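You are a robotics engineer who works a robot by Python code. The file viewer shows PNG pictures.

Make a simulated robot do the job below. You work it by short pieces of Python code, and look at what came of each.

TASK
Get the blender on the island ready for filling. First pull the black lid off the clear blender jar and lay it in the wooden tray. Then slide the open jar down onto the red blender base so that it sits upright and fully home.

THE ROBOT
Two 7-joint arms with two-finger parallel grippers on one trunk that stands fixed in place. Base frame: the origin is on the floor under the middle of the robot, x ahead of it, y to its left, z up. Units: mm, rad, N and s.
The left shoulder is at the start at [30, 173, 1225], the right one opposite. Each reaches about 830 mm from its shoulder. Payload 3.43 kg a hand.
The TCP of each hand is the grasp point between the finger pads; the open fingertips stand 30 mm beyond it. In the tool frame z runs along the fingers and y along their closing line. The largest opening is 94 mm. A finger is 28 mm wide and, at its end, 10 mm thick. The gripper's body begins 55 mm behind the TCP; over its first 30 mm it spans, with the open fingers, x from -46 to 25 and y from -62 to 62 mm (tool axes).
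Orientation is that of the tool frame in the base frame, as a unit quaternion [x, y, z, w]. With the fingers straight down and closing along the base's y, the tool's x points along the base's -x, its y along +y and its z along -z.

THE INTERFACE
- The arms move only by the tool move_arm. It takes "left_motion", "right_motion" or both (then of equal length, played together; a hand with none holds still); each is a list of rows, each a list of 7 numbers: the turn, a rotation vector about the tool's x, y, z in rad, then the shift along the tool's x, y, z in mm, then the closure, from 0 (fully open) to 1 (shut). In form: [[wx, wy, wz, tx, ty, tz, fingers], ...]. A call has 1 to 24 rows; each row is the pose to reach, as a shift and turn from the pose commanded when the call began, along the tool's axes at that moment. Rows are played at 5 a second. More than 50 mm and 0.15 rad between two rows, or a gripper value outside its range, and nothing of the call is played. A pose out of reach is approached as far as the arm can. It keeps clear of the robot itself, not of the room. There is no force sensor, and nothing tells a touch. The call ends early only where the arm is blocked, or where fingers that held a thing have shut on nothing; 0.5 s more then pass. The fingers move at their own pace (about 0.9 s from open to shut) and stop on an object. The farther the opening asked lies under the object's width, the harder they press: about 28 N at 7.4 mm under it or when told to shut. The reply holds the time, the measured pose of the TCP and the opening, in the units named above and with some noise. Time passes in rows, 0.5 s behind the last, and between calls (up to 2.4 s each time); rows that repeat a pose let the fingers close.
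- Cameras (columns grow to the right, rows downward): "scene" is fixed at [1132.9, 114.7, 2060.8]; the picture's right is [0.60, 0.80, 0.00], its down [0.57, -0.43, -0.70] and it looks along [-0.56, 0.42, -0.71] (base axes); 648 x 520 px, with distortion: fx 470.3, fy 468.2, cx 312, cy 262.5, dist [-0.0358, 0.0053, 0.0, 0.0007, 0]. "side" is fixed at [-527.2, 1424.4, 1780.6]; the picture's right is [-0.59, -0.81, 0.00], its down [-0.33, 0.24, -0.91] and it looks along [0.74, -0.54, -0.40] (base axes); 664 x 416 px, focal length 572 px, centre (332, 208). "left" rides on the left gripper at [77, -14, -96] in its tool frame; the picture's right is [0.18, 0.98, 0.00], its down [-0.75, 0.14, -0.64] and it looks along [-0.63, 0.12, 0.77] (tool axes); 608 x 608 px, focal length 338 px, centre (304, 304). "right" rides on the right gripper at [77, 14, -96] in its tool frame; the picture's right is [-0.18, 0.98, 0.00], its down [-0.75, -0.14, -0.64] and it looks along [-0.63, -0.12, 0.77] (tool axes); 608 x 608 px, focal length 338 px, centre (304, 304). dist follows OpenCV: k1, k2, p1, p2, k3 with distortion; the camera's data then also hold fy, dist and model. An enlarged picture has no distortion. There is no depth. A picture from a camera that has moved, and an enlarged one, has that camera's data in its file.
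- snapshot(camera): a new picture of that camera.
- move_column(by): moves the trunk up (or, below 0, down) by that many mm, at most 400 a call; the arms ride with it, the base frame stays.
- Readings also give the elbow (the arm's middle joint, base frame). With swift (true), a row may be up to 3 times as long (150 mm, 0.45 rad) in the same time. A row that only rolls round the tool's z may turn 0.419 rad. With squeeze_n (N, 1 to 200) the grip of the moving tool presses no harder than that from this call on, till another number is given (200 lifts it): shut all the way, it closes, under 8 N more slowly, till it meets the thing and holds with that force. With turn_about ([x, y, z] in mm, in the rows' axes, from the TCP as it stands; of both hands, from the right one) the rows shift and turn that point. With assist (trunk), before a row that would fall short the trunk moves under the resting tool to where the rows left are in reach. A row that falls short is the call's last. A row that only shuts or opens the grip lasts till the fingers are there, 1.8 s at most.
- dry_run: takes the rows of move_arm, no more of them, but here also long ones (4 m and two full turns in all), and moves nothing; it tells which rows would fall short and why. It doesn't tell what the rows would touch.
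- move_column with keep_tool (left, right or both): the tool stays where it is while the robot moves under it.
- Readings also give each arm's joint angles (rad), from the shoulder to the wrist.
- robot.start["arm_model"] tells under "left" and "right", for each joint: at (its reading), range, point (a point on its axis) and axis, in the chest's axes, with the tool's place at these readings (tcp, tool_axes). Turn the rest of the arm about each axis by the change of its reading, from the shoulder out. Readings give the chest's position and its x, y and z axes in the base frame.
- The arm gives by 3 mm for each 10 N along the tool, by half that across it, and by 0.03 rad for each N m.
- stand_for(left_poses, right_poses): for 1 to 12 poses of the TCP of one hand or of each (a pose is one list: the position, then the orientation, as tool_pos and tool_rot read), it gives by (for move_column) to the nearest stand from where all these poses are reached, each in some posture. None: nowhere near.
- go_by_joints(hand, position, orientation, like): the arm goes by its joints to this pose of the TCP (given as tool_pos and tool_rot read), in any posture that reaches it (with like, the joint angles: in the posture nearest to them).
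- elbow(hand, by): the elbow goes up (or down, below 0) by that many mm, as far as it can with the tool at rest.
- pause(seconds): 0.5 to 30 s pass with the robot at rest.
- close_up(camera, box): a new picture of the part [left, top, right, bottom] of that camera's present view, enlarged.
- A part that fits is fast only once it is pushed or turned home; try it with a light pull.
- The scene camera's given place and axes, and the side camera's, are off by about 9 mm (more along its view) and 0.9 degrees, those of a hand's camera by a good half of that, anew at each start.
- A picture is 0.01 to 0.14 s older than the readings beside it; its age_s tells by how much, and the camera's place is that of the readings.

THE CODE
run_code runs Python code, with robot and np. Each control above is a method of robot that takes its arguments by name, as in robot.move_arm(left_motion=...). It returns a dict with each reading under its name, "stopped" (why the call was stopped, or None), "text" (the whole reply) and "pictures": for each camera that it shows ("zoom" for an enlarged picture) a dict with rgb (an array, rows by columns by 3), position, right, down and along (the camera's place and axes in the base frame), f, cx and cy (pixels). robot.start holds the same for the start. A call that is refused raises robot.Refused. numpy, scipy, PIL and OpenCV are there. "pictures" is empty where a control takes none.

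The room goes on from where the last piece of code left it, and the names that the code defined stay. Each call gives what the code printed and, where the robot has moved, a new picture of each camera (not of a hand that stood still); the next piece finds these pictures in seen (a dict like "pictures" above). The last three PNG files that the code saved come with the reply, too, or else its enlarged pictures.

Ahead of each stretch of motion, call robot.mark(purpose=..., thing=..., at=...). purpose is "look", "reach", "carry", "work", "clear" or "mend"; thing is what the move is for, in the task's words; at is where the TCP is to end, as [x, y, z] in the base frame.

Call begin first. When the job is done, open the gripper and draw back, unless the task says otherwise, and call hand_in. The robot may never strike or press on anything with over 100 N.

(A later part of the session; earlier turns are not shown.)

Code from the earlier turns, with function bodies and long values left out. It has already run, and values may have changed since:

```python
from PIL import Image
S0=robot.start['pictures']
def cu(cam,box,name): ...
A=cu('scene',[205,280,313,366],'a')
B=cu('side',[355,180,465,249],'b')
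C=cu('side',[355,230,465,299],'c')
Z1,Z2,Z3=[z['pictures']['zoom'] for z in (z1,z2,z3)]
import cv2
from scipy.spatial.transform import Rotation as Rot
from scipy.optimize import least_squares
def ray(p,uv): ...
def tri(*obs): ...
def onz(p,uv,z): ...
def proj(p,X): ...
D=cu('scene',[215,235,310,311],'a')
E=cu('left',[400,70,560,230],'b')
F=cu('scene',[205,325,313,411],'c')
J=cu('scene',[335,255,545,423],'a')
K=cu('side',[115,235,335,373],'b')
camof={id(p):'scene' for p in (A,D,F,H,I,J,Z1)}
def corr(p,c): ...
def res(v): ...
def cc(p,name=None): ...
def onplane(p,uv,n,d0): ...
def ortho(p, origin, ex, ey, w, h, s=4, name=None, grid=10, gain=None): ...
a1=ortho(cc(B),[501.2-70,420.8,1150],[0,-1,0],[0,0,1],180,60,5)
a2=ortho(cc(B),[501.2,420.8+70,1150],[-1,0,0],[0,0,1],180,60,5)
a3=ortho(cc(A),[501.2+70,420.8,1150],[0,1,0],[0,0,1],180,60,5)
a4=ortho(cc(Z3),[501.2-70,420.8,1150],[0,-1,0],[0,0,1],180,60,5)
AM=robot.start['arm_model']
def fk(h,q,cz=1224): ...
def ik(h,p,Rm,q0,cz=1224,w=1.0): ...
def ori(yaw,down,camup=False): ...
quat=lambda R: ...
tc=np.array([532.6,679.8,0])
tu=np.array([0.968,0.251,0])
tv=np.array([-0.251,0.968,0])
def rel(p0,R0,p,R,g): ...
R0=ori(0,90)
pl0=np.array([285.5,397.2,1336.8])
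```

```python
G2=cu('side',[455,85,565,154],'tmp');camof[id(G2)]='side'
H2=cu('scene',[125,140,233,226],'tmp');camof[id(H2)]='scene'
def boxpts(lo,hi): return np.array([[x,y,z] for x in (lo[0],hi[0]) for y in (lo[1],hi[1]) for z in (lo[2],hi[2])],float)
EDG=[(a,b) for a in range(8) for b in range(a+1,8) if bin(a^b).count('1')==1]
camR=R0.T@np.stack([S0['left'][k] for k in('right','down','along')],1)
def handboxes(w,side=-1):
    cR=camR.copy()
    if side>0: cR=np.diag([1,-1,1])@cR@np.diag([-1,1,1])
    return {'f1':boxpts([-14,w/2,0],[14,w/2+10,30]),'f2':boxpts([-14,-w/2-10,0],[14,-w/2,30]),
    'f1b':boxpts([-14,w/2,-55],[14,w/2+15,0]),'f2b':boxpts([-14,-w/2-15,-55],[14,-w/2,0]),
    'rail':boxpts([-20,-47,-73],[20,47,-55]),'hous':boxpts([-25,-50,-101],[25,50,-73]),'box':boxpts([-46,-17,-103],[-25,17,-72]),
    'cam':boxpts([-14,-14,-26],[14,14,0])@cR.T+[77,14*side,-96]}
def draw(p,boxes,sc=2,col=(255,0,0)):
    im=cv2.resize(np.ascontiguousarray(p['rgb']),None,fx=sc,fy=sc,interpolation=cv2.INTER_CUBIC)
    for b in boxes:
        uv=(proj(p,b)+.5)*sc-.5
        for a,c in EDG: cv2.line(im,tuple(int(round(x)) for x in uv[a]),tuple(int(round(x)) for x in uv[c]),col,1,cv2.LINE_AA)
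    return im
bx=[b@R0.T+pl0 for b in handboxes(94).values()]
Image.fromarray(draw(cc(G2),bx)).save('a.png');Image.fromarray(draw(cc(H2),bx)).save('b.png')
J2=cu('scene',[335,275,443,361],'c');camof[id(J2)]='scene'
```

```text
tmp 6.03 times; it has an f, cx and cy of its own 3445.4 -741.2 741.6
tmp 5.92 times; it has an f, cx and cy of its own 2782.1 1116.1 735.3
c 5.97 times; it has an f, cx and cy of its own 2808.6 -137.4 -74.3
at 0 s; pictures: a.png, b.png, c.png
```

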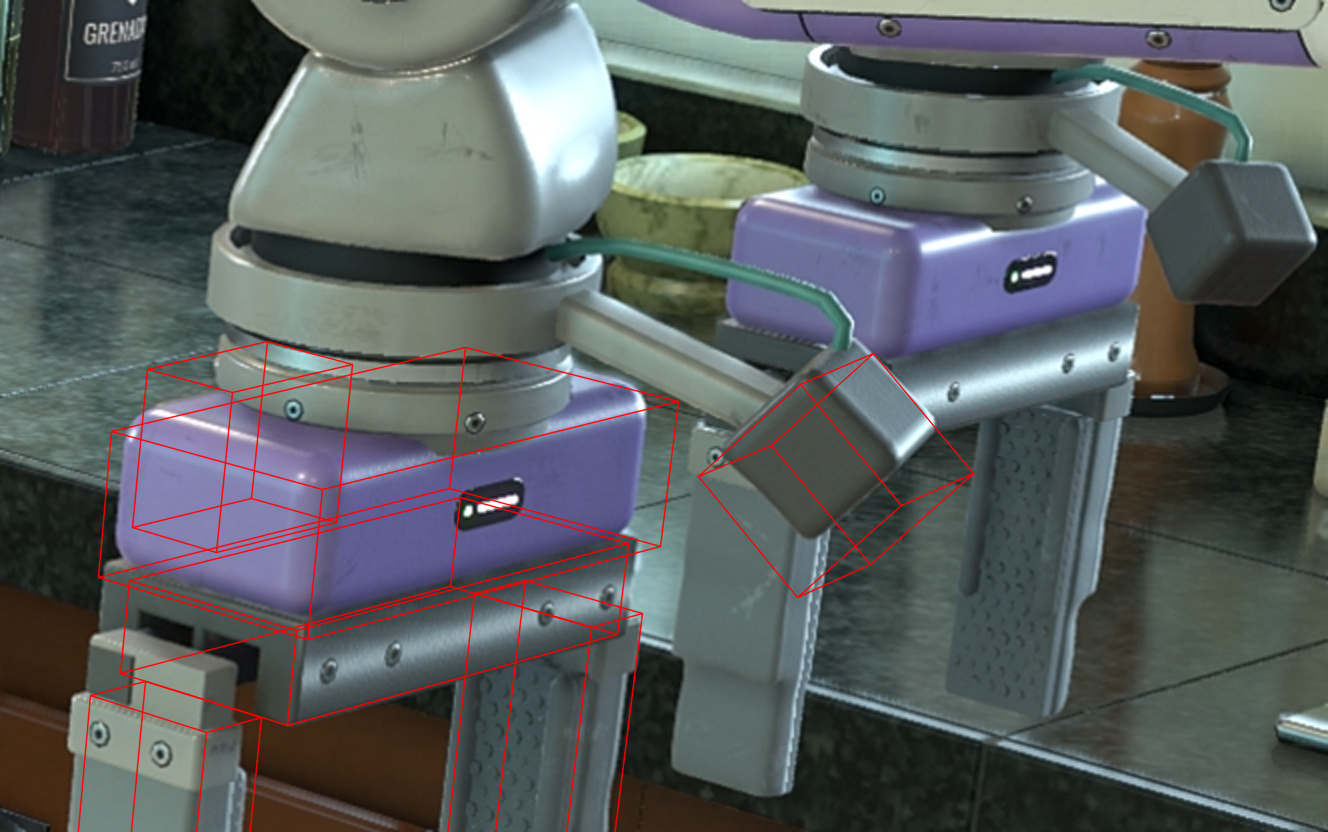

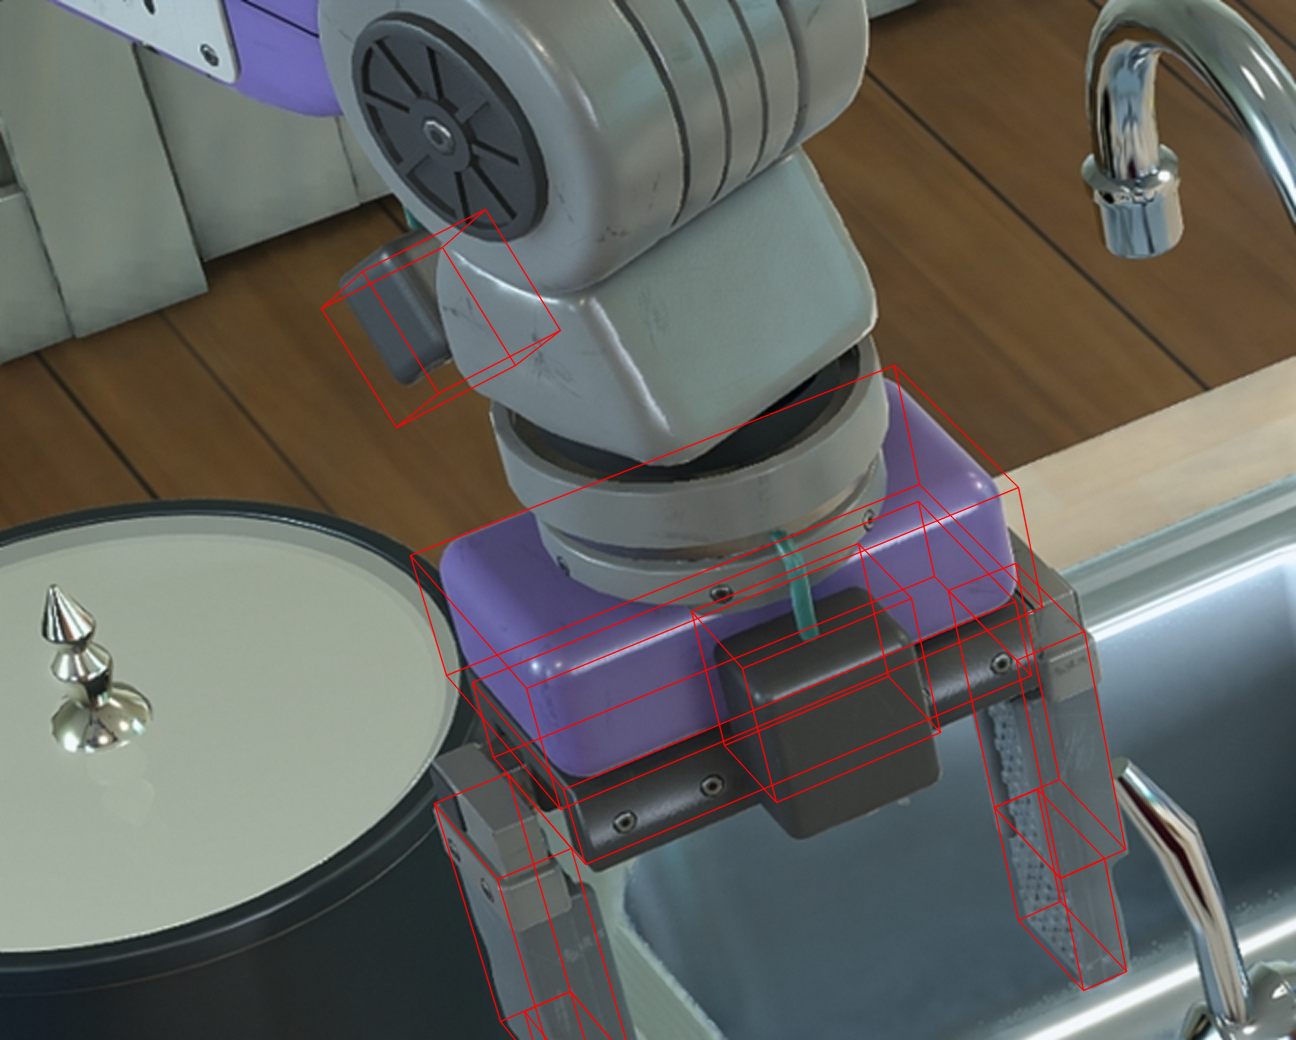

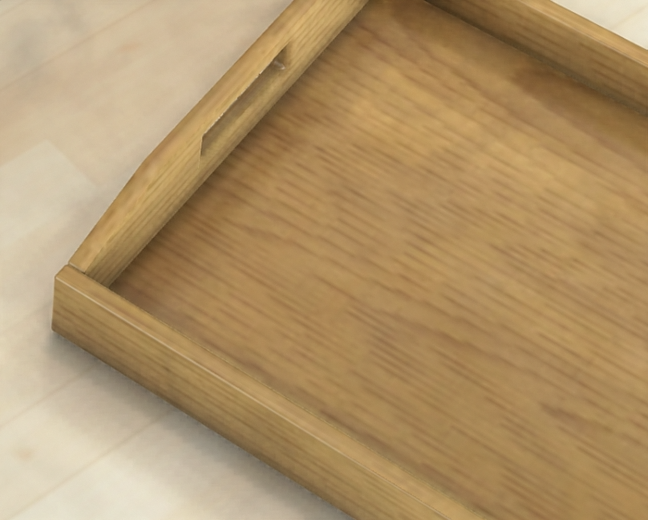

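```python
a1=ortho(cc(K),tc+tv*150+[0,0,960],-tv,[0,0,1],340,100,3)
a2=ortho(cc(K),tc+tv*150+tu*447+[0,0,960],-tv,[0,0,1],340,100,3)
a3=ortho(cc(K),tc+tv*10+tu*150+[0,0,960],-tu,[0,0,1],340,100,3)
Image.fromarray(np.vstack([a1,a2,a3])).save('a.png')
ims=[ortho(cc(p),[274.3,570.3,1072],[1,0,0],[0,1,0],140,140,3) for p in (D,C,E)]
ims2=[ortho(cc(p),[274.3,570.3,940],[1,0,0],[0,1,0],280,280,1.5) for p in (D,Z2,S0['left'])]
Image.fromarray(np.vstack([np.hstack(ims),np.hstack(ims2)])).save('b.png')
ims=[ortho(cc(p),[501.2,420.8,920],[1,0,0],[0,1,0],140,140,3.5,gain=g) for p,g in ((F,(150,4)),(C,(190,4)),(Z3,(180,4)))]
Image.fromarray(np.hstack(ims)).save('c.png')
```

```text
at 0 s; pictures: a.png, b.png, c.png
```

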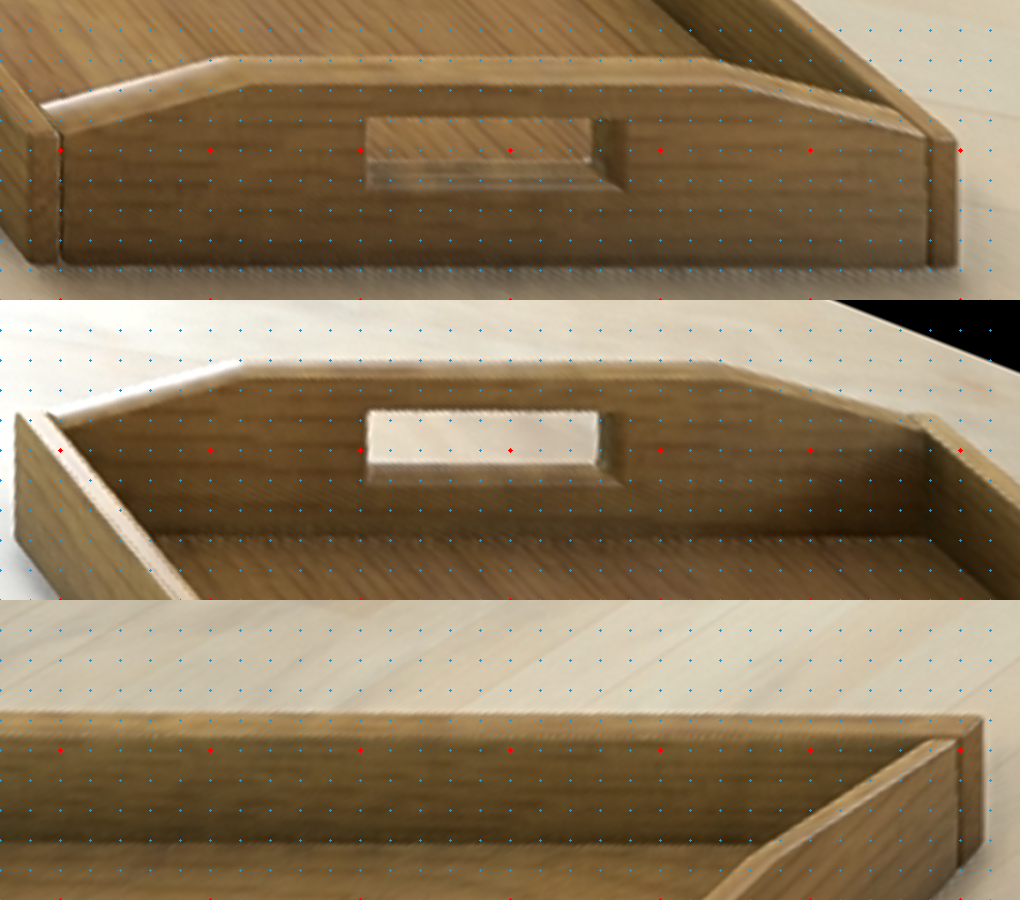

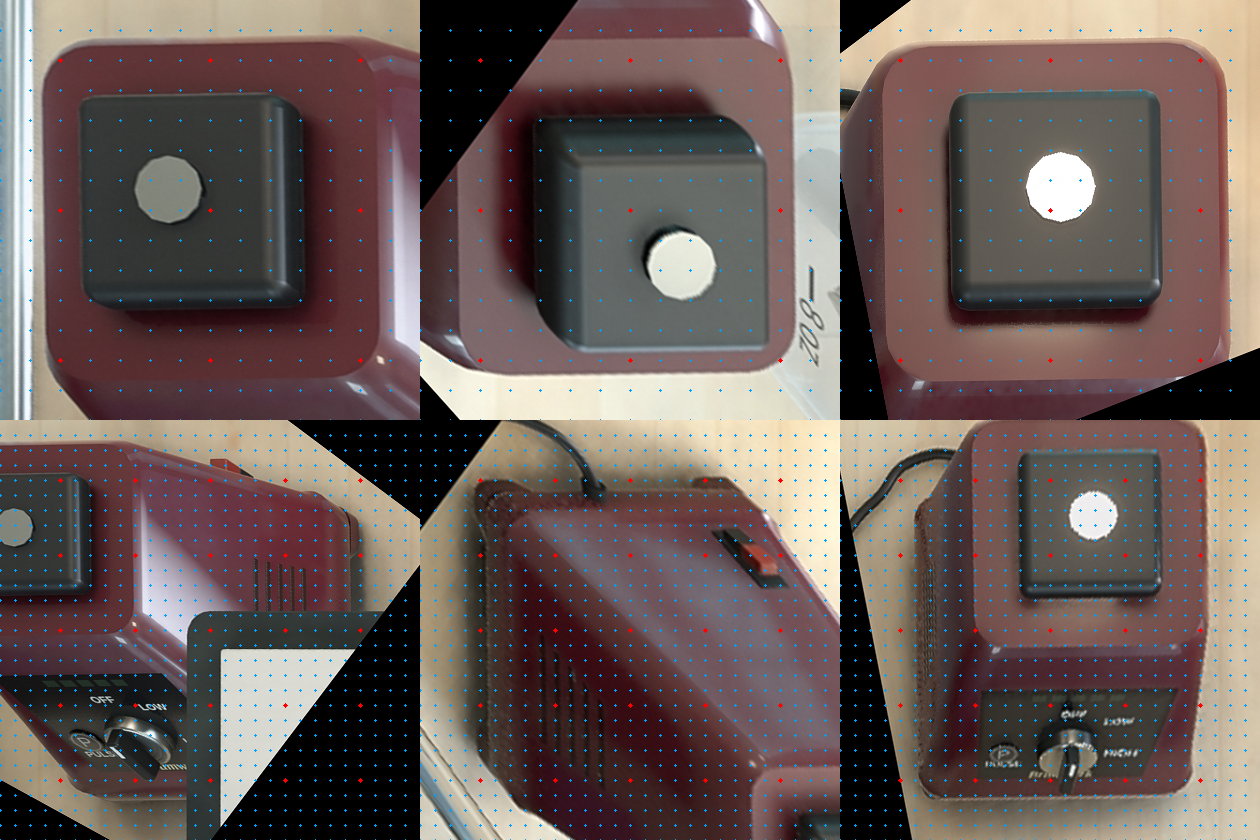

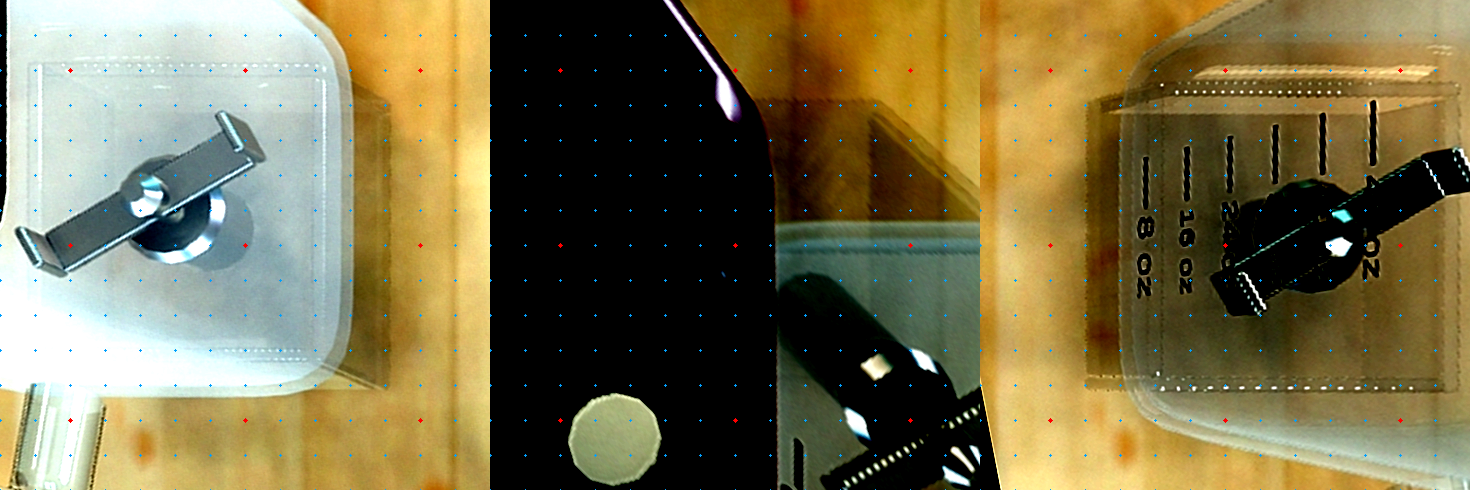

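```python
from scipy.optimize import minimize
def edgepts(b,n=12): return np.concatenate([np.linspace(b[a],b[c],n) for a,c in EDG])
def sdbox(Pt,lo,hi):
    c=(np.array(lo)+hi)/2;h=(np.array(hi)-lo)/2;q=np.abs(Pt-c)-h
    return np.linalg.norm(np.maximum(q,0),axis=-1)+np.minimum(q.max(-1),0)
def sd_tray(X):
    Q=np.stack([(X-tc)@tu,(X-tc)@tv,X[:,2]],1)
    d1=sdbox(Q,[0,0,900],[458,10,964]);d2=sdbox(Q,[0,298,900],[458,308,964])
    Q2=Q.copy();Q2[:,2]-=np.clip((Q[:,1]-10)/60,0,1)*19
    return np.minimum(np.minimum(d1,d2),sdbox(Q2,[0,0,880],[11,308,964]))
def sd_frus(X,c,z0,z1,h0,h1,r):
    f=np.clip((X[:,2]-z0)/(z1-z0),0,1);h=h0+(h1-h0)*f
    q=np.abs(X[:,:2]-c)-(h-r)[:,None]
    d=np.linalg.norm(np.maximum(q,0),axis=1)+np.minimum(q.max(1),0)-r
    dz=np.maximum(X[:,2]-z1,z0-30-X[:,2])
    return np.where((d>0)&(dz>0),np.hypot(d,dz),np.maximum(d,dz))
JC=np.array([501.2,420.8]);BC=np.array([274.5,570.2])
sd_jar=lambda X:sd_frus(X,JC,940,1157,50,67,14)
sd_base=lambda X:np.minimum(.95*sd_frus(X,BC,945,1072,100,58,15),sd_frus(X,BC,1072,1087,34,34,4))
def armclear(h,q,cz):
    p,Rm,pts=fk(h,q,cz)
    fa=np.linspace(pts[4],pts[5],15);ha=np.linspace(pts[5],p-100*Rm[:,2],8);ua=np.linspace(pts[1],pts[3],10);el=np.linspace(pts[3],pts[4],4)
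    X=np.concatenate([fa,ha,ua,el]);r=np.concatenate([np.full(14,42),[50],np.linspace(50,40,8),np.full(10,55),np.linspace(70,50,4)])
    return (sd_jar(X)-r).min(),(sd_base(X)-r).min()
def tabtool(th,h=10.5):
    t=np.radians(th);s=17.5-(h+2)/np.tan(np.pi/2-t)
    return np.array([14+s*np.sin(t)-h*np.cos(t),0,30-s*np.cos(t)-h*np.sin(t)])
HB={k:edgepts(b,25) for k,b in handboxes(28).items()}
HB['cam']=edgepts(boxpts([-11,-11,-11],[11,11,11])@camR.T+[82,-15,-108])
HP=np.concatenate(list(HB.values()))
def evalp(a,b,z,yaw,th,cz,tilt=0):
    Rr=ori(yaw,th+tilt);tip=tc+tu*a+tv*b+[0,0,z];tcp=tip-Rr@tabtool(th)
    X=HP@Rr.T+tcp;w=tcp-205*Rr[:,2]
    dd=np.array([np.cos(np.radians(yaw)),np.sin(np.radians(yaw)),0]);nn=np.array([-dd[1],dd[0],0])
    lid=np.array([tip+dd*108.5+s*nn*94 for s in(1,-1)]);lid[:,2]=940
    sh=np.array([30,173.4,cz]);fa=np.linspace(sh,w,30)
    return dict(tray=sd_tray(X).min(),cam=(HB['cam']@Rr.T+tcp)[:,2].min()-920.5,reach=np.linalg.norm(w-sh),lid=sd_tray(lid).min(),jar=sd_jar(fa).min()-42,base=sd_base(fa).min()-42),tcp,Rr
for cz in (1224,1174,1134):
  for th in (24,28,32):
    def cons(x):
        e=evalp(*x,th,cz)[0]
        return [e['tray']-3,e['cam']-6,618-e['reach'],e['lid']-8,e['jar']-12,e['base']-15]
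    s=minimize(lambda x:x[2],[55,55,960,52],constraints={'type':'ineq','fun':cons},method='COBYLA',options={'rhobeg':5,'maxiter':500})
    e,tcp,Rr=evalp(*s.x,th,cz)
    print(cz,th,s.x,{k:round(v,1) for k,v in e.items()},tcp)
```

```text
1224 24 [ 61.32  44.98 963.89  56.  ] {'tray': np.float64(3.0), 'cam': np.float64(11.7), 'reach': np.float64(618.0), 'lid': np.float64(36.4), 'jar': np.float64(12.1), 'base': np.float64(15.0)} [575.2  730.63 978.38]
1224 28 [ 59.2   44.42 962.54  54.18] {'tray': np.float64(3.0), 'cam': np.float64(21.7), 'reach': np.float64(618.0), 'lid': np.float64(31.3), 'jar': np.float64(17.9), 'base': np.float64(15.6)} [573.45 730.31 978.49]
1224 32 [ 57.48  41.41 961.6   50.54] {'tray': np.float64(3.0), 'cam': np.float64(32.2), 'reach': np.float64(618.0), 'lid': np.float64(19.1), 'jar': np.float64(26.0), 'base': np.float64(16.7)} [572.55 727.88 978.87]
1174 24 [ 64.13  61.84 978.59  59.88] {'tray': np.float64(12.7), 'cam': np.float64(26.4), 'reach': np.float64(618.0), 'lid': np.float64(62.5), 'jar': np.float64(12.0), 'base': np.float64(15.0)} [574.25 747.3  993.08]
1174 28 [ 60.15  55.93 964.27  59.48] {'tray': np.float64(3.6), 'cam': np.float64(23.4), 'reach': np.float64(618.0), 'lid': np.float64(56.1), 'jar': np.float64(12.0), 'base': np.float64(15.0)} [572.19 741.24 980.22]
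1174 32 [ 59.79  46.95 958.06  57.36] {'tray': np.float64(3.0), 'cam': np.float64(28.6), 'reach': np.float64(618.0), 'lid': np.float64(41.8), 'jar': np.float64(12.1), 'base': np.float64(17.2)} [574.19 733.24 975.33]
1134 24 [ 63.1   65.47 992.03  60.79] {'tray': np.float64(21.0), 'cam': np.float64(39.8), 'reach': np.float64(613.6), 'lid': np.float64(59.2), 'jar': np.float64(12.0), 'base': np.float64(15.0)} [ 572.48  750.48 1006.52]
1134 28 [ 59.04  49.78 978.36  57.95] {'tray': np.float64(13.5), 'cam': np.float64(37.5), 'reach': np.float64(606.5), 'lid': np.float64(46.1), 'jar': np.float64(12.0), 'base': np.float64(15.0)} [572.45 735.12 994.3 ]
1134 32 [ 59.19  48.32 963.99  57.95] {'tray': np.float64(6.3), 'cam': np.float64(34.5), 'reach': np.float64(613.6), 'lid': np.float64(44.6), 'jar': np.float64(12.0), 'base': np.float64(15.0)} [573.34 734.37 981.26]
at 0 s; pictures: none, as the robot has not moved
```

```python
for usejar in (1,0):
 for cz in (1224,1194,1164):
  for th in (32,36,40,44):
    def cons(x):
        e=evalp(*x,th,cz)[0]
        return [e['tray']-2.5,e['cam']-6,619-e['reach'],e['lid']-8,e['jar']-15 if usejar else 1,e['base']-15]
    s=minimize(lambda x:x[2],[55,45,960,52],constraints={'type':'ineq','fun':cons},method='COBYLA',options={'rhobeg':5,'maxiter':800})
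    e,tcp,Rr=evalp(*s.x,th,cz)
    print(usejar,cz,th,s.x,{k:round(float(v),1) for k,v in e.items()},tcp)
```

```text
1 1224 32 [ 57.14  43.84 960.84  50.37] {'tray': 2.5, 'cam': 31.4, 'reach': 619.0, 'lid': 21.2, 'jar': 28.3, 'base': 15.1} [571.59 730.16 978.11]
1 1224 36 [ 53.6   39.38 960.17  46.89] {'tray': 2.5, 'cam': 42.1, 'reach': 619.0, 'lid': 8.0, 'jar': 34.6, 'base': 19.2} [569.39 725.81 978.63]
1 1224 40 [ 47.67  36.43 963.34  48.06] {'tray': 2.5, 'cam': 56.4, 'reach': 619.0, 'lid': 8.0, 'jar': 31.0, 'base': 30.2} [564.94 721.85 982.85]
1 1224 44 [ 40.64  33.24 968.11  49.55] {'tray': 2.5, 'cam': 70.9, 'reach': 619.0, 'lid': 8.5, 'jar': 27.2, 'base': 41.9} [559.42 717.29 988.52]
1 1194 32 [ 58.99  46.24 958.19  55.77] {'tray': 2.5, 'cam': 28.7, 'reach': 619.0, 'lid': 37.1, 'jar': 15.7, 'base': 17.0} [573.41 732.47 975.46]
1 1194 36 [ 56.08  44.48 958.99  49.81] {'tray': 2.5, 'cam': 40.9, 'reach': 619.0, 'lid': 20.4, 'jar': 30.4, 'base': 15.0} [570.8  731.11 977.45]
1 1194 40 [ 49.69  37.51 960.88  54.07] {'tray': 2.5, 'cam': 54.0, 'reach': 619.0, 'lid': 24.1, 'jar': 17.4, 'base': 29.3} [567.19 722.94 980.39]
1 1194 44 [ 44.09  34.74 965.73  48.74] {'tray': 2.5, 'cam': 68.5, 'reach': 619.0, 'lid': 8.0, 'jar': 29.4, 'base': 33.8} [562.33 719.67 986.14]
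1 1164 32 [ 58.68  53.32 960.32  58.15] {'tray': 2.5, 'cam': 30.9, 'reach': 619.0, 'lid': 50.1, 'jar': 15.0, 'base': 15.0} [571.62 739.07 977.59]
1 1164 36 [ 57.54  45.77 956.79  54.22] {'tray': 2.5, 'cam': 38.7, 'reach': 619.0, 'lid': 32.7, 'jar': 20.5, 'base': 15.0} [572.35 732.37 975.25]
1 1164 40 [ 53.19  40.34 957.72  50.55] {'tray': 2.5, 'cam': 50.8, 'reach': 619.0, 'lid': 18.1, 'jar': 27.2, 'base': 17.8} [569.53 726.82 977.22]
1 1164 44 [ 45.88  35.77 963.72  50.04] {'tray': 2.5, 'cam': 66.5, 'reach': 619.0, 'lid': 12.3, 'jar': 27.3, 'base': 27.7} [563.9  721.02 984.13]
0 1224 32 [ 57.14  43.84 960.84  50.37] {'tray': 2.5, 'cam': 31.4, 'reach': 619.0, 'lid': 21.2, 'jar': 28.3, 'base': 15.1} [571.59 730.16 978.11]
0 1224 36 [ 53.6   39.38 960.17  46.89] {'tray': 2.5, 'cam': 42.1, 'reach': 619.0, 'lid': 8.0, 'jar': 34.6, 'base': 19.2} [569.39 725.81 978.63]
0 1224 40 [ 47.49  36.32 963.33  49.13] {'tray': 2.5, 'cam': 56.4, 'reach': 619.0, 'lid': 10.5, 'jar': 28.4, 'base': 31.1} [564.89 721.61 982.84]
0 1224 44 [ 39.16  32.88 967.32  53.58] {'tray': 2.5, 'cam': 70.1, 'reach': 619.0, 'lid': 18.2, 'jar': 18.8, 'base': 44.4} [558.44 716.29 987.73]
0 1194 32 [ 59.11  46.25 958.18  55.61] {'tray': 2.5, 'cam': 28.7, 'reach': 619.0, 'lid': 36.7, 'jar': 16.1, 'base': 16.8} [573.5  732.53 975.45]
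0 1194 36 [ 56.08  44.48 958.99  49.81] {'tray': 2.5, 'cam': 40.9, 'reach': 619.0, 'lid': 20.4, 'jar': 30.4, 'base': 15.0} [570.8  731.11 977.45]
0 1194 40 [ 50.41  37.97 960.55  52.13] {'tray': 2.5, 'cam': 53.6, 'reach': 619.0, 'lid': 19.7, 'jar': 22.0, 'base': 26.8} [567.59 723.7  980.05]
0 1194 44 [ 44.09  34.74 965.73  48.74] {'tray': 2.5, 'cam': 68.5, 'reach': 619.0, 'lid': 8.0, 'jar': 29.4, 'base': 33.8} [562.33 719.67 986.14]
0 1164 32 [ 60.46  48.   956.24  58.61] {'tray': 2.5, 'cam': 26.8, 'reach': 619.0, 'lid': 45.9, 'jar': 9.6, 'base': 17.6} [574.74 734.32 973.51]
0 1164 36 [ 57.56  45.78 956.79  54.19] {'tray': 2.5, 'cam': 38.7, 'reach': 619.0, 'lid': 32.6, 'jar': 20.6, 'base': 15.0} [572.37 732.38 975.25]
0 1164 40 [ 53.19  40.34 957.72  50.55] {'tray': 2.5, 'cam': 50.8, 'reach': 619.0, 'lid': 18.1, 'jar': 27.2, 'base': 17.8} [569.53 726.82 977.22]
0 1164 44 [ 45.95  36.31 963.29  48.13] {'tray': 2.5, 'cam': 66.1, 'reach': 619.0, 'lid': 8.0, 'jar': 31.9, 'base': 25.6} [563.68 721.69 983.7 ]
at 0 s; pictures: none, as the robot has not moved
```

```python
from scipy.spatial.transform import Slerp
from scipy.interpolate import CubicSpline, PchipInterpolator
CMD={'left':[np.array([285.5,397.3,1336.8]),ori(0,90),0.],'right':[np.array([428.5,26.6,1297.0]),ori(0,90),0.]}
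def path(h,wps,n,ease=True,start=None):
    p0,Ra,g0=start or CMD[h]
    ps=np.array([p0]+[w[0] for w in wps],float);Rs=Rot.from_matrix([Ra]+[w[1] for w in wps]);gs=[g0]+[w[2] for w in wps]
    d=np.maximum(np.maximum(np.linalg.norm(np.diff(ps,axis=0),axis=1)/50,(Rs[1:]*Rs[:-1].inv()).magnitude()/.15),1e-3)
    k=np.concatenate([[0],np.cumsum(d)]);k/=k[-1]
    u=np.arange(1,n+1)/n
    if ease and n>3:
        a=.25;vm=1/(1-a)
        u=np.where(u<a,vm*u*u/(2*a),np.where(u>1-a,1-vm*(1-u)**2/(2*a),vm*(u-a/2)))
    u=np.clip(u,0,1)
    return list(zip(PchipInterpolator(k,ps)(u),Slerp(k,Rs)(u).as_matrix(),np.interp(u,k,gs)))
def rows(h,poses): return [[float(x) for x in rel(CMD[h][0],CMD[h][1],p,R,g)] for p,R,g in poses]
def steps(h,poses):
    ps=np.array([CMD[h][0]]+[p[0] for p in poses]);Rs=Rot.from_matrix([CMD[h][1]]+[p[1] for p in poses])
    return np.linalg.norm(np.diff(ps,axis=0),axis=1).max().round(1),(Rs[1:]*Rs[:-1].inv()).magnitude().max().round(3)
def dry(**kw):
    for h in kw: print(h,'step',steps(h,kw[h]))
    print(robot.dry_run(**{h+'_motion':rows(h,p) for h,p in kw.items()})['text'])
LAST={}
def report(r):
    LAST.update(r)
    print('stopped',r['stopped'],'t',r['time_s'],'chest',r.get('chest position'))
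    for h in('left','right'):
        Rm=Rot.from_quat(r[h+'_tool_rot']).as_matrix()
        print(h,np.array(r[h+'_tool_pos']),'err',np.array(r[h+'_tool_pos'])-CMD[h][0],'rot err deg',np.degrees(Rot.from_matrix(Rm@CMD[h][1].T).as_rotvec()),'w',r[h+'_width'],'q',np.array(r[h+'_joint angles']),'elbow',r[h+'_elbow'])
def go(opts={},**kw):
    r=robot.move_arm(**{h+'_motion':rows(h,p) for h,p in kw.items()},**opts)
    for h,p in kw.items(): CMD[h]=list(p[-1])
    report(r)
    if r['stopped'] or 'short' in r['text']: print(r['text'])
    return r
RL=ori(45,30);TT=tabtool(30);print(TT)
tabtip=np.array([423.6,345.2,1158.2]);gl=tabtip-RL@TT
RR=ori(90,25);gr=np.array([501.2,355.5,1011])-30*RR[:,2]
print(gl,gr)
pl=path('left',[(gl-75*RL[:,2]+[0,0,12],ori(41,36),.4),(gl-35*RL[:,2],RL,.45)],20)
pr=path('right',[(gr-115*RR[:,2]+[-6,0,12],ori(78,33),.3),(gr-65*RR[:,2],RR,.35)],20)
dry(left=pl,right=pr)
dry(left=pl+[(gl,RL,.45),(gl+[0,0,50],RL,.45)],right=pr+[(gr,RR,.35)]*2)
for h,pp in (('left',pl+[(gl,RL,0)]),('right',pr+[(gr,RR,0),(gr+[-60,30,150],RR,0),(gr+[-227,150,185],RR,0),(gr+[-227,150,151],RR,0)])):
    q=np.array(AM[h]['at'])
    for i,(p,R,g) in enumerate(pp):
        q,e=ik(h,p,R,q)
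        if i%4==3 or i>19: print(h,i,p,q,round(e,1),fk(h,q)[2][[3,5]].round(0).tolist())
```

```text
[10.05  0.   15.84]
[ 417.45  339.05 1174.82] [ 501.2   328.31 1023.68]
left step (np.float64(17.0), np.float64(0.087))
right step (np.float64(25.3), np.float64(0.126))
every row is in reach
left step (np.float64(50.0), np.float64(0.087))
right step (np.float64(65.0), np.float64(0.126))
every row is in reach
left 3 [ 287.2   364.21 1334.58] [ 0.31 -0.28  0.03  1.84 -0.34  1.37 -0.18] 0.0 [[-21.0, 267.0, 1530.0], [265.0, 355.0, 1538.0]]
left 7 [ 303.74  314.4  1312.94] [ 0.34 -0.42  0.22  2.14 -0.44  1.01  0.25] 0.0 [[-62.0, 241.0, 1528.0], [234.0, 277.0, 1502.0]]
left 11 [ 334.32  295.66 1272.96] [ 0.6  -0.45  0.53  2.4  -0.77  0.6   0.88] 0.0 [[-52.0, 205.0, 1536.0], [229.0, 223.0, 1433.0]]
left 15 [ 371.75  293.13 1224.03] [ 1.57 -0.93  1.24  2.55 -0.9  -0.11  1.52] 2.6 [[64.0, 6.0, 1500.0], [249.0, 184.0, 1346.0]]
left 19 [ 396.02  317.62 1192.32] [ 1.86 -1.21  1.39  2.54 -0.57 -0.37  1.45] 0.0 [[150.0, -46.0, 1431.0], [270.0, 192.0, 1295.0]]
left 20 [ 417.45  339.05 1174.82] [ 2.01 -1.25  1.45  2.48 -0.53 -0.45  1.45] 0.0 [[192.0, -34.0, 1414.0], [292.0, 214.0, 1277.0]]
right 3 [ 439.25   42.22 1271.09] [-0.64  0.52 -0.05  1.49 -0.26  1.21  0.53] 0.0 [[184.0, -158.0, 1509.0], [420.0, 24.0, 1474.0]]
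right 7 [ 462.19   92.94 1207.58] [-0.5   0.55  0.09  1.72 -0.27  0.66  0.19] 0.0 [[204.0, -169.0, 1498.0], [410.0, 21.0, 1392.0]]
right 11 [ 481.43  159.04 1141.99] [-0.21  0.79  0.39  1.76 -0.35  0.23 -0.24] 0.0 [[273.0, -181.0, 1439.0], [425.0, 31.0, 1291.0]]
right 15 [ 496.55  232.12 1077.72] [ 0.07  1.28  0.8   1.53 -0.6   0.21 -0.75] 0.0 [[347.0, -194.0, 1288.0], [468.0, 60.0, 1184.0]]
right 19 [ 501.2   269.4  1051.15] [ 0.12  1.6   1.04  1.26 -0.62  0.45 -1.09] 0.0 [[353.0, -170.0, 1196.0], [501.0, 84.0, 1138.0]]
right 20 [ 501.2   328.31 1023.68] [-0.05  1.75  1.07  1.   -0.62  0.49 -1.15] 0.0 [[343.0, -104.0, 1171.0], [501.0, 142.0, 1110.0]]
right 21 [ 441.2   358.31 1173.68] [-0.2   1.35  0.94  1.29 -0.53  0.35 -0.77] 0.0 [[338.0, -106.0, 1301.0], [441.0, 172.0, 1260.0]]
right 22 [ 274.2   478.31 1208.68] [-0.75  1.2   0.57  1.34 -0.3   0.04 -0.47] 0.0 [[244.0, 9.0, 1387.0], [274.0, 292.0, 1295.0]]
right 23 [ 274.2   478.31 1174.68] [-0.74  1.25  0.56  1.36 -0.32 -0.02 -0.49] 0.0 [[251.0, 14.0, 1370.0], [274.0, 292.0, 1261.0]]
at 0 s; pictures: scene, side
```

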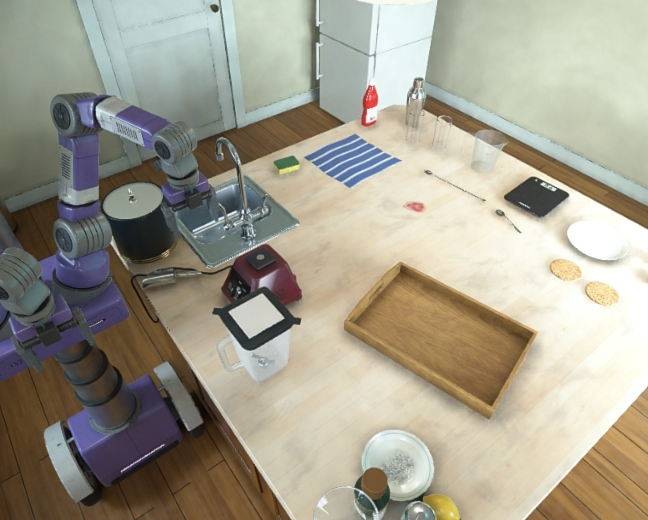

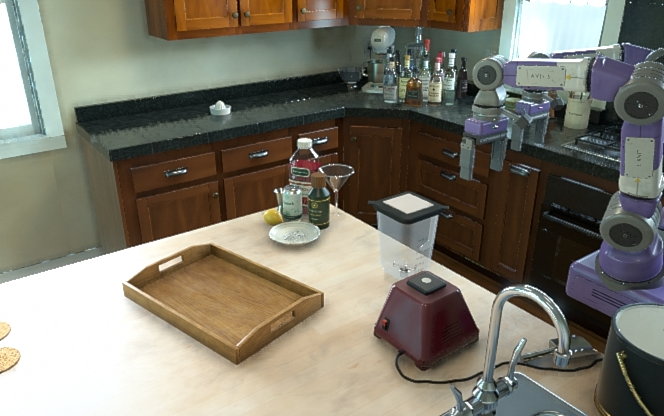

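```python
pl=path('left',[(gl+[-25,-5,75],ori(39,40),.4),(gl+[-6,-6,32],RL,.47)],20)
pr=path('right',[(gr-115*RR[:,2]+[-6,0,12],ori(78,33),.3),(gr-62*RR[:,2],RR,.38)],20)
dry(left=pl,right=pr)
robot.mark(purpose='reach',thing='handle of the clear blender jar (right hand) and tab of the black lid (left hand)',at=[float(x) for x in gr])
r=go(left=pl,right=pr)
```

```text
left step (np.float64(14.6), np.float64(0.086))
right step (np.float64(26.0), np.float64(0.126))
every row is in reach
stopped None t 4.5 chest [-0.2, 0.4, 1223.9]
left [ 412.4  333.1 1207.5] err [0.95 0.05 0.68] rot err deg [-0.07  0.19 -0.34] w 51.2 q [ 0.72  0.1   0.73  2.47 -2.03  1.03  2.3 ] elbow [88.8, 302.5, 1514.4]
right [ 500.1  271.2 1050.1] err [-1.1  -0.92  0.22] rot err deg [-0.14  0.18  0.02] w 59.9 q [ 0.11  1.6   1.02  1.25 -0.59  0.45 -1.1 ] elbow [353.1, -168.1, 1196.9]
at 4 s; pictures: scene, right, left, side
```

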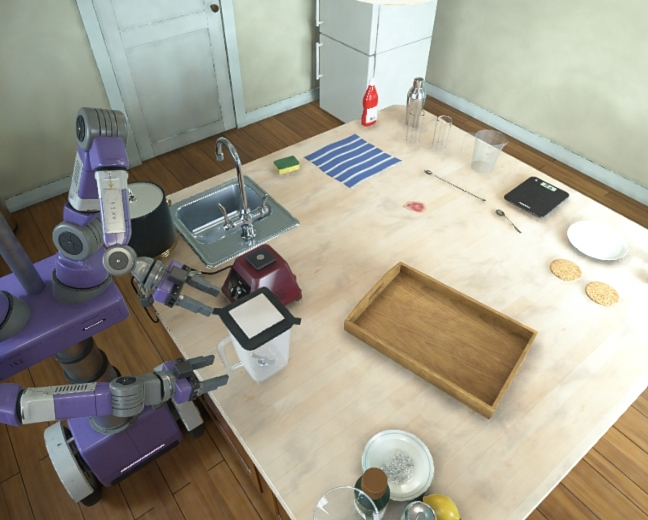

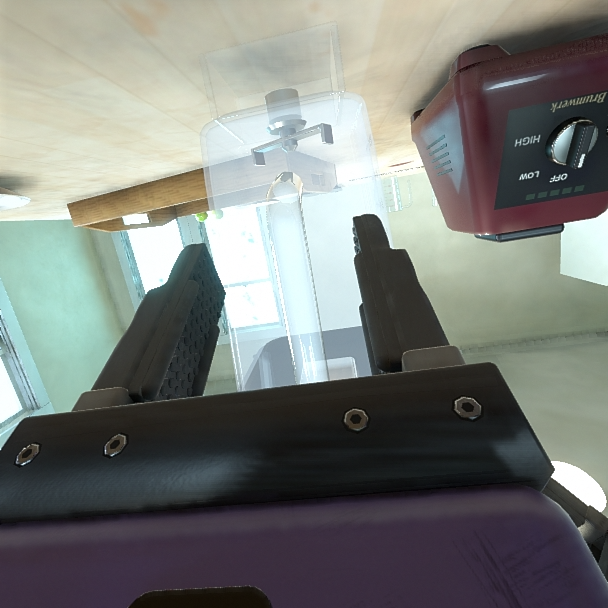

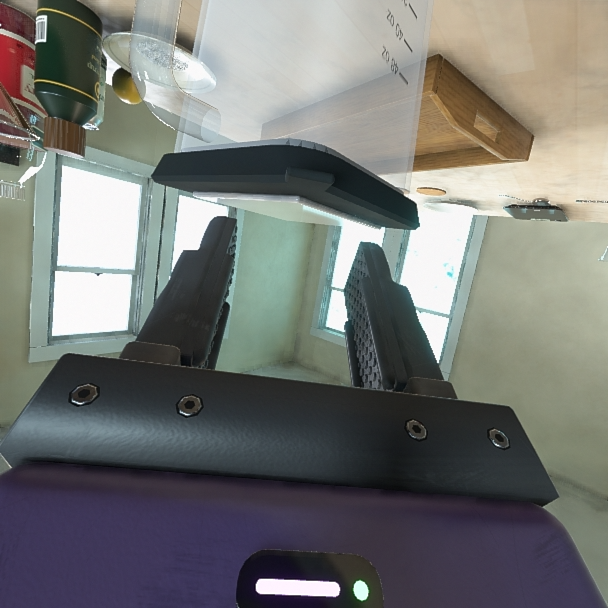

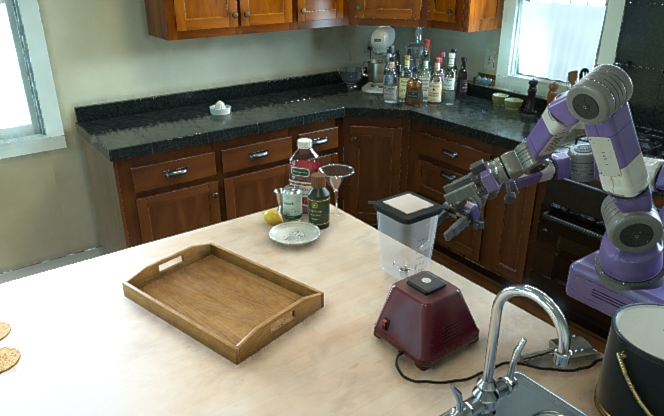

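```python
S1=dict(seen)
def meas(h): return np.array(LAST[h+'_tool_pos']),Rot.from_quat(LAST[h+'_tool_rot']).as_matrix()
def fingers(h,cmd=False):
    p,Rm=CMD[h][:2] if cmd else meas(h)
    hb=handboxes(LAST[h+'_width']);return [hb[k]@Rm.T+p for k in('f1','f2')]
Rz=lambda d:Rot.from_euler('z',d,degrees=True).as_matrix()
tabbox=boxpts([0,-10,-1.8],[19.5,10,1.8])@Rz(45).T+tabtip
footbox=boxpts([-41,-41,0],[41,41,27])+[501.2,420.8,920.5]
padbox=boxpts([-33.5,-33.5,0],[33.5,33.5,13.5])@Rz(.7).T+[274.5,570.2,1071.5]
L1=cu('left',[200,110,420,330],'tmp');R1=cu('right',[170,10,420,260],'tmp');Sc1=cu('scene',[170,255,278,341],'tmp');Sd1=cu('side',[400,175,510,244],'tmp');Sc2=cu('scene',[180,325,288,411],'tmp')
Image.fromarray(np.hstack([draw(cc(L1,'left'),fingers('left')+[tabbox],1.25),draw(cc(R1,'right'),fingers('right')+[footbox],1.25)])).save('a.png')
Image.fromarray(np.hstack([draw(cc(Sc1,'scene'),fingers('left')+[tabbox],1.2),draw(cc(Sc2,'scene'),fingers('right')+[footbox],1.2)])).save('b.png')
Image.fromarray(draw(cc(Sd1,'side'),fingers('left')+[tabbox],1.5)).save('c.png')
```

```text
tmp 2.76 times; it has an f, cx and cy of its own 934.4 287.4 536.1
tmp 2.43 times; it has an f, cx and cy of its own 822.2 325.9 715.0
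tmp 5.96 times; it has an f, cx and cy of its own 2804.1 850.7 46.2
tmp 6.03 times; it has an f, cx and cy of its own 3445.4 -409.6 199.0
tmp 5.95 times; it has an f, cx and cy of its own 2797.5 790.8 -373.9
at 4 s; pictures: a.png, b.png, c.png
```

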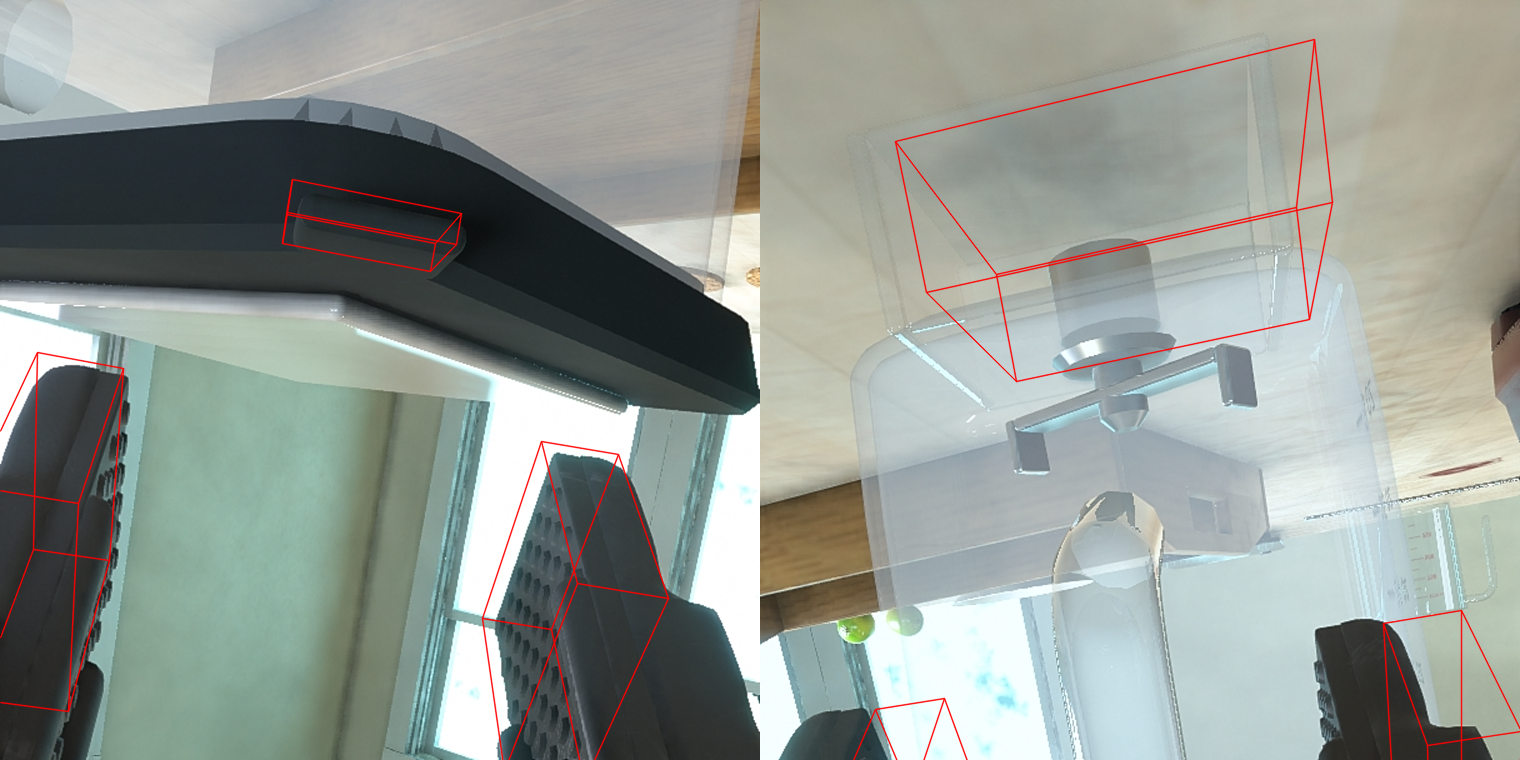

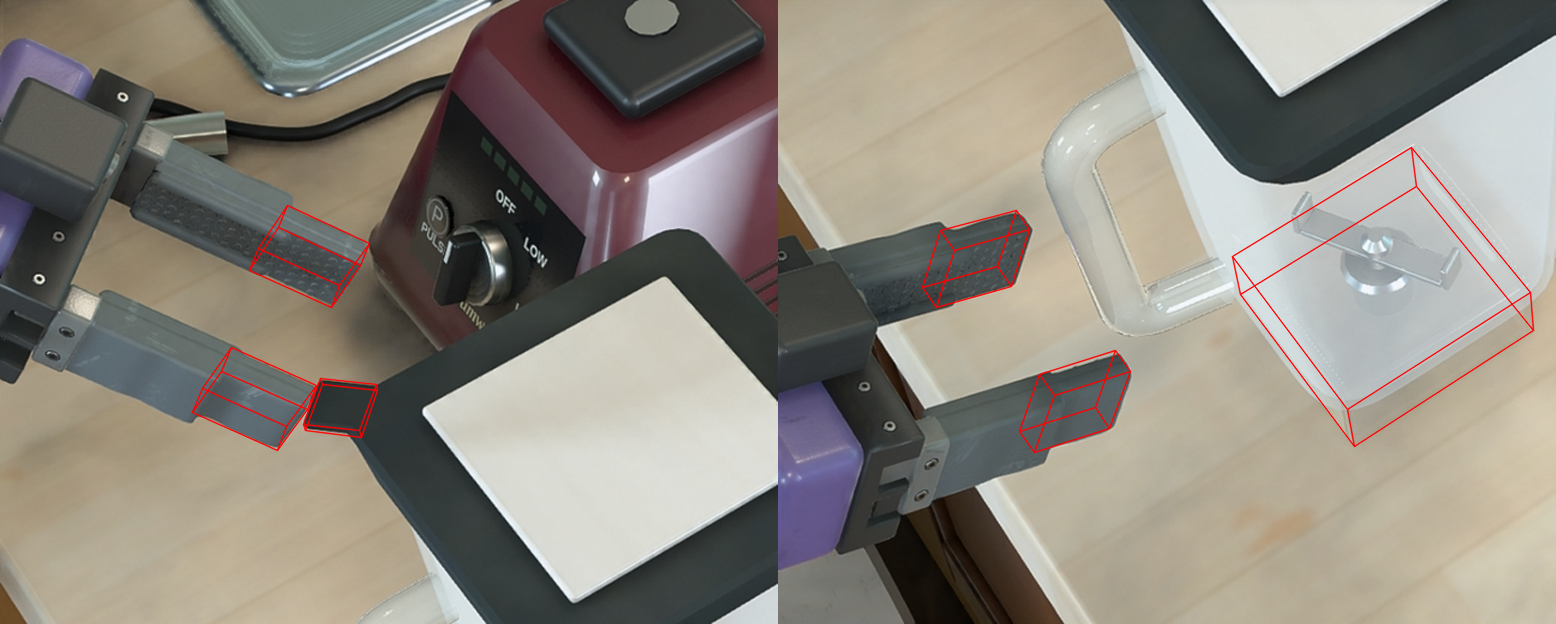

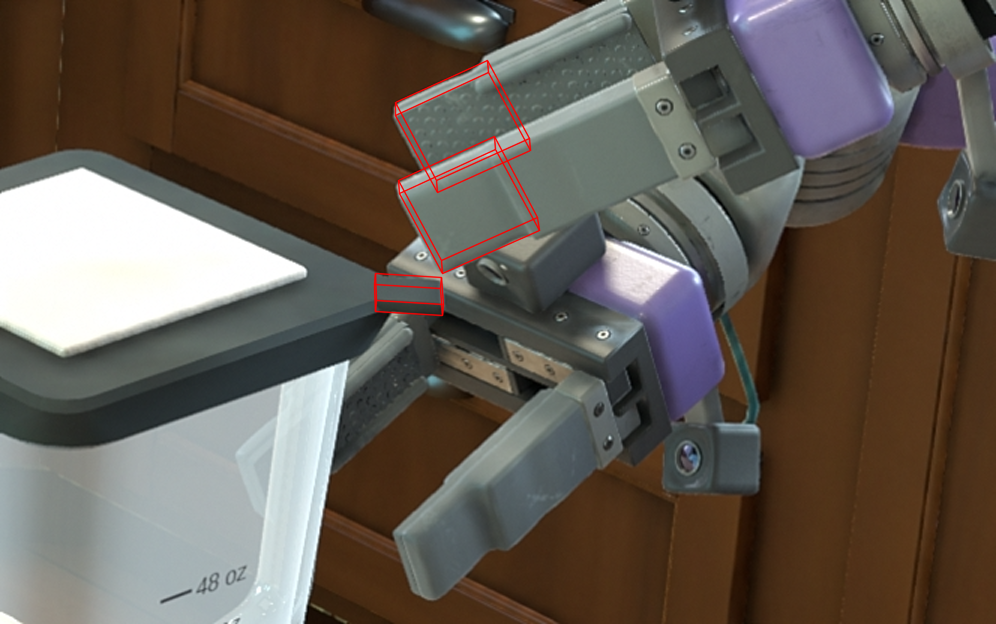

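```python
R2=cu('right',[130,170,430,400],'a')
R3=cu('right',[400,30,608,260],'b')
R4=cu('right',[185,10,385,190],'tmp')
g=cv2.cvtColor(R4['rgb'],cv2.COLOR_RGB2LAB);g[...,0]=cv2.createCLAHE(4,(4,4)).apply(g[...,0]);Image.fromarray(cv2.cvtColor(g,cv2.COLOR_LAB2RGB)).save('c.png')
```

```text
a 2.03 times; it has an f, cx and cy of its own 685.2 352.6 342.5
b 2.64 times; it has an f, cx and cy of its own 893.7 -195.6 724.3
tmp 3.04 times; it has an f, cx and cy of its own 1027.8 361.8 924.2
at 4 s; pictures: b.png, tmp.png, c.png
```

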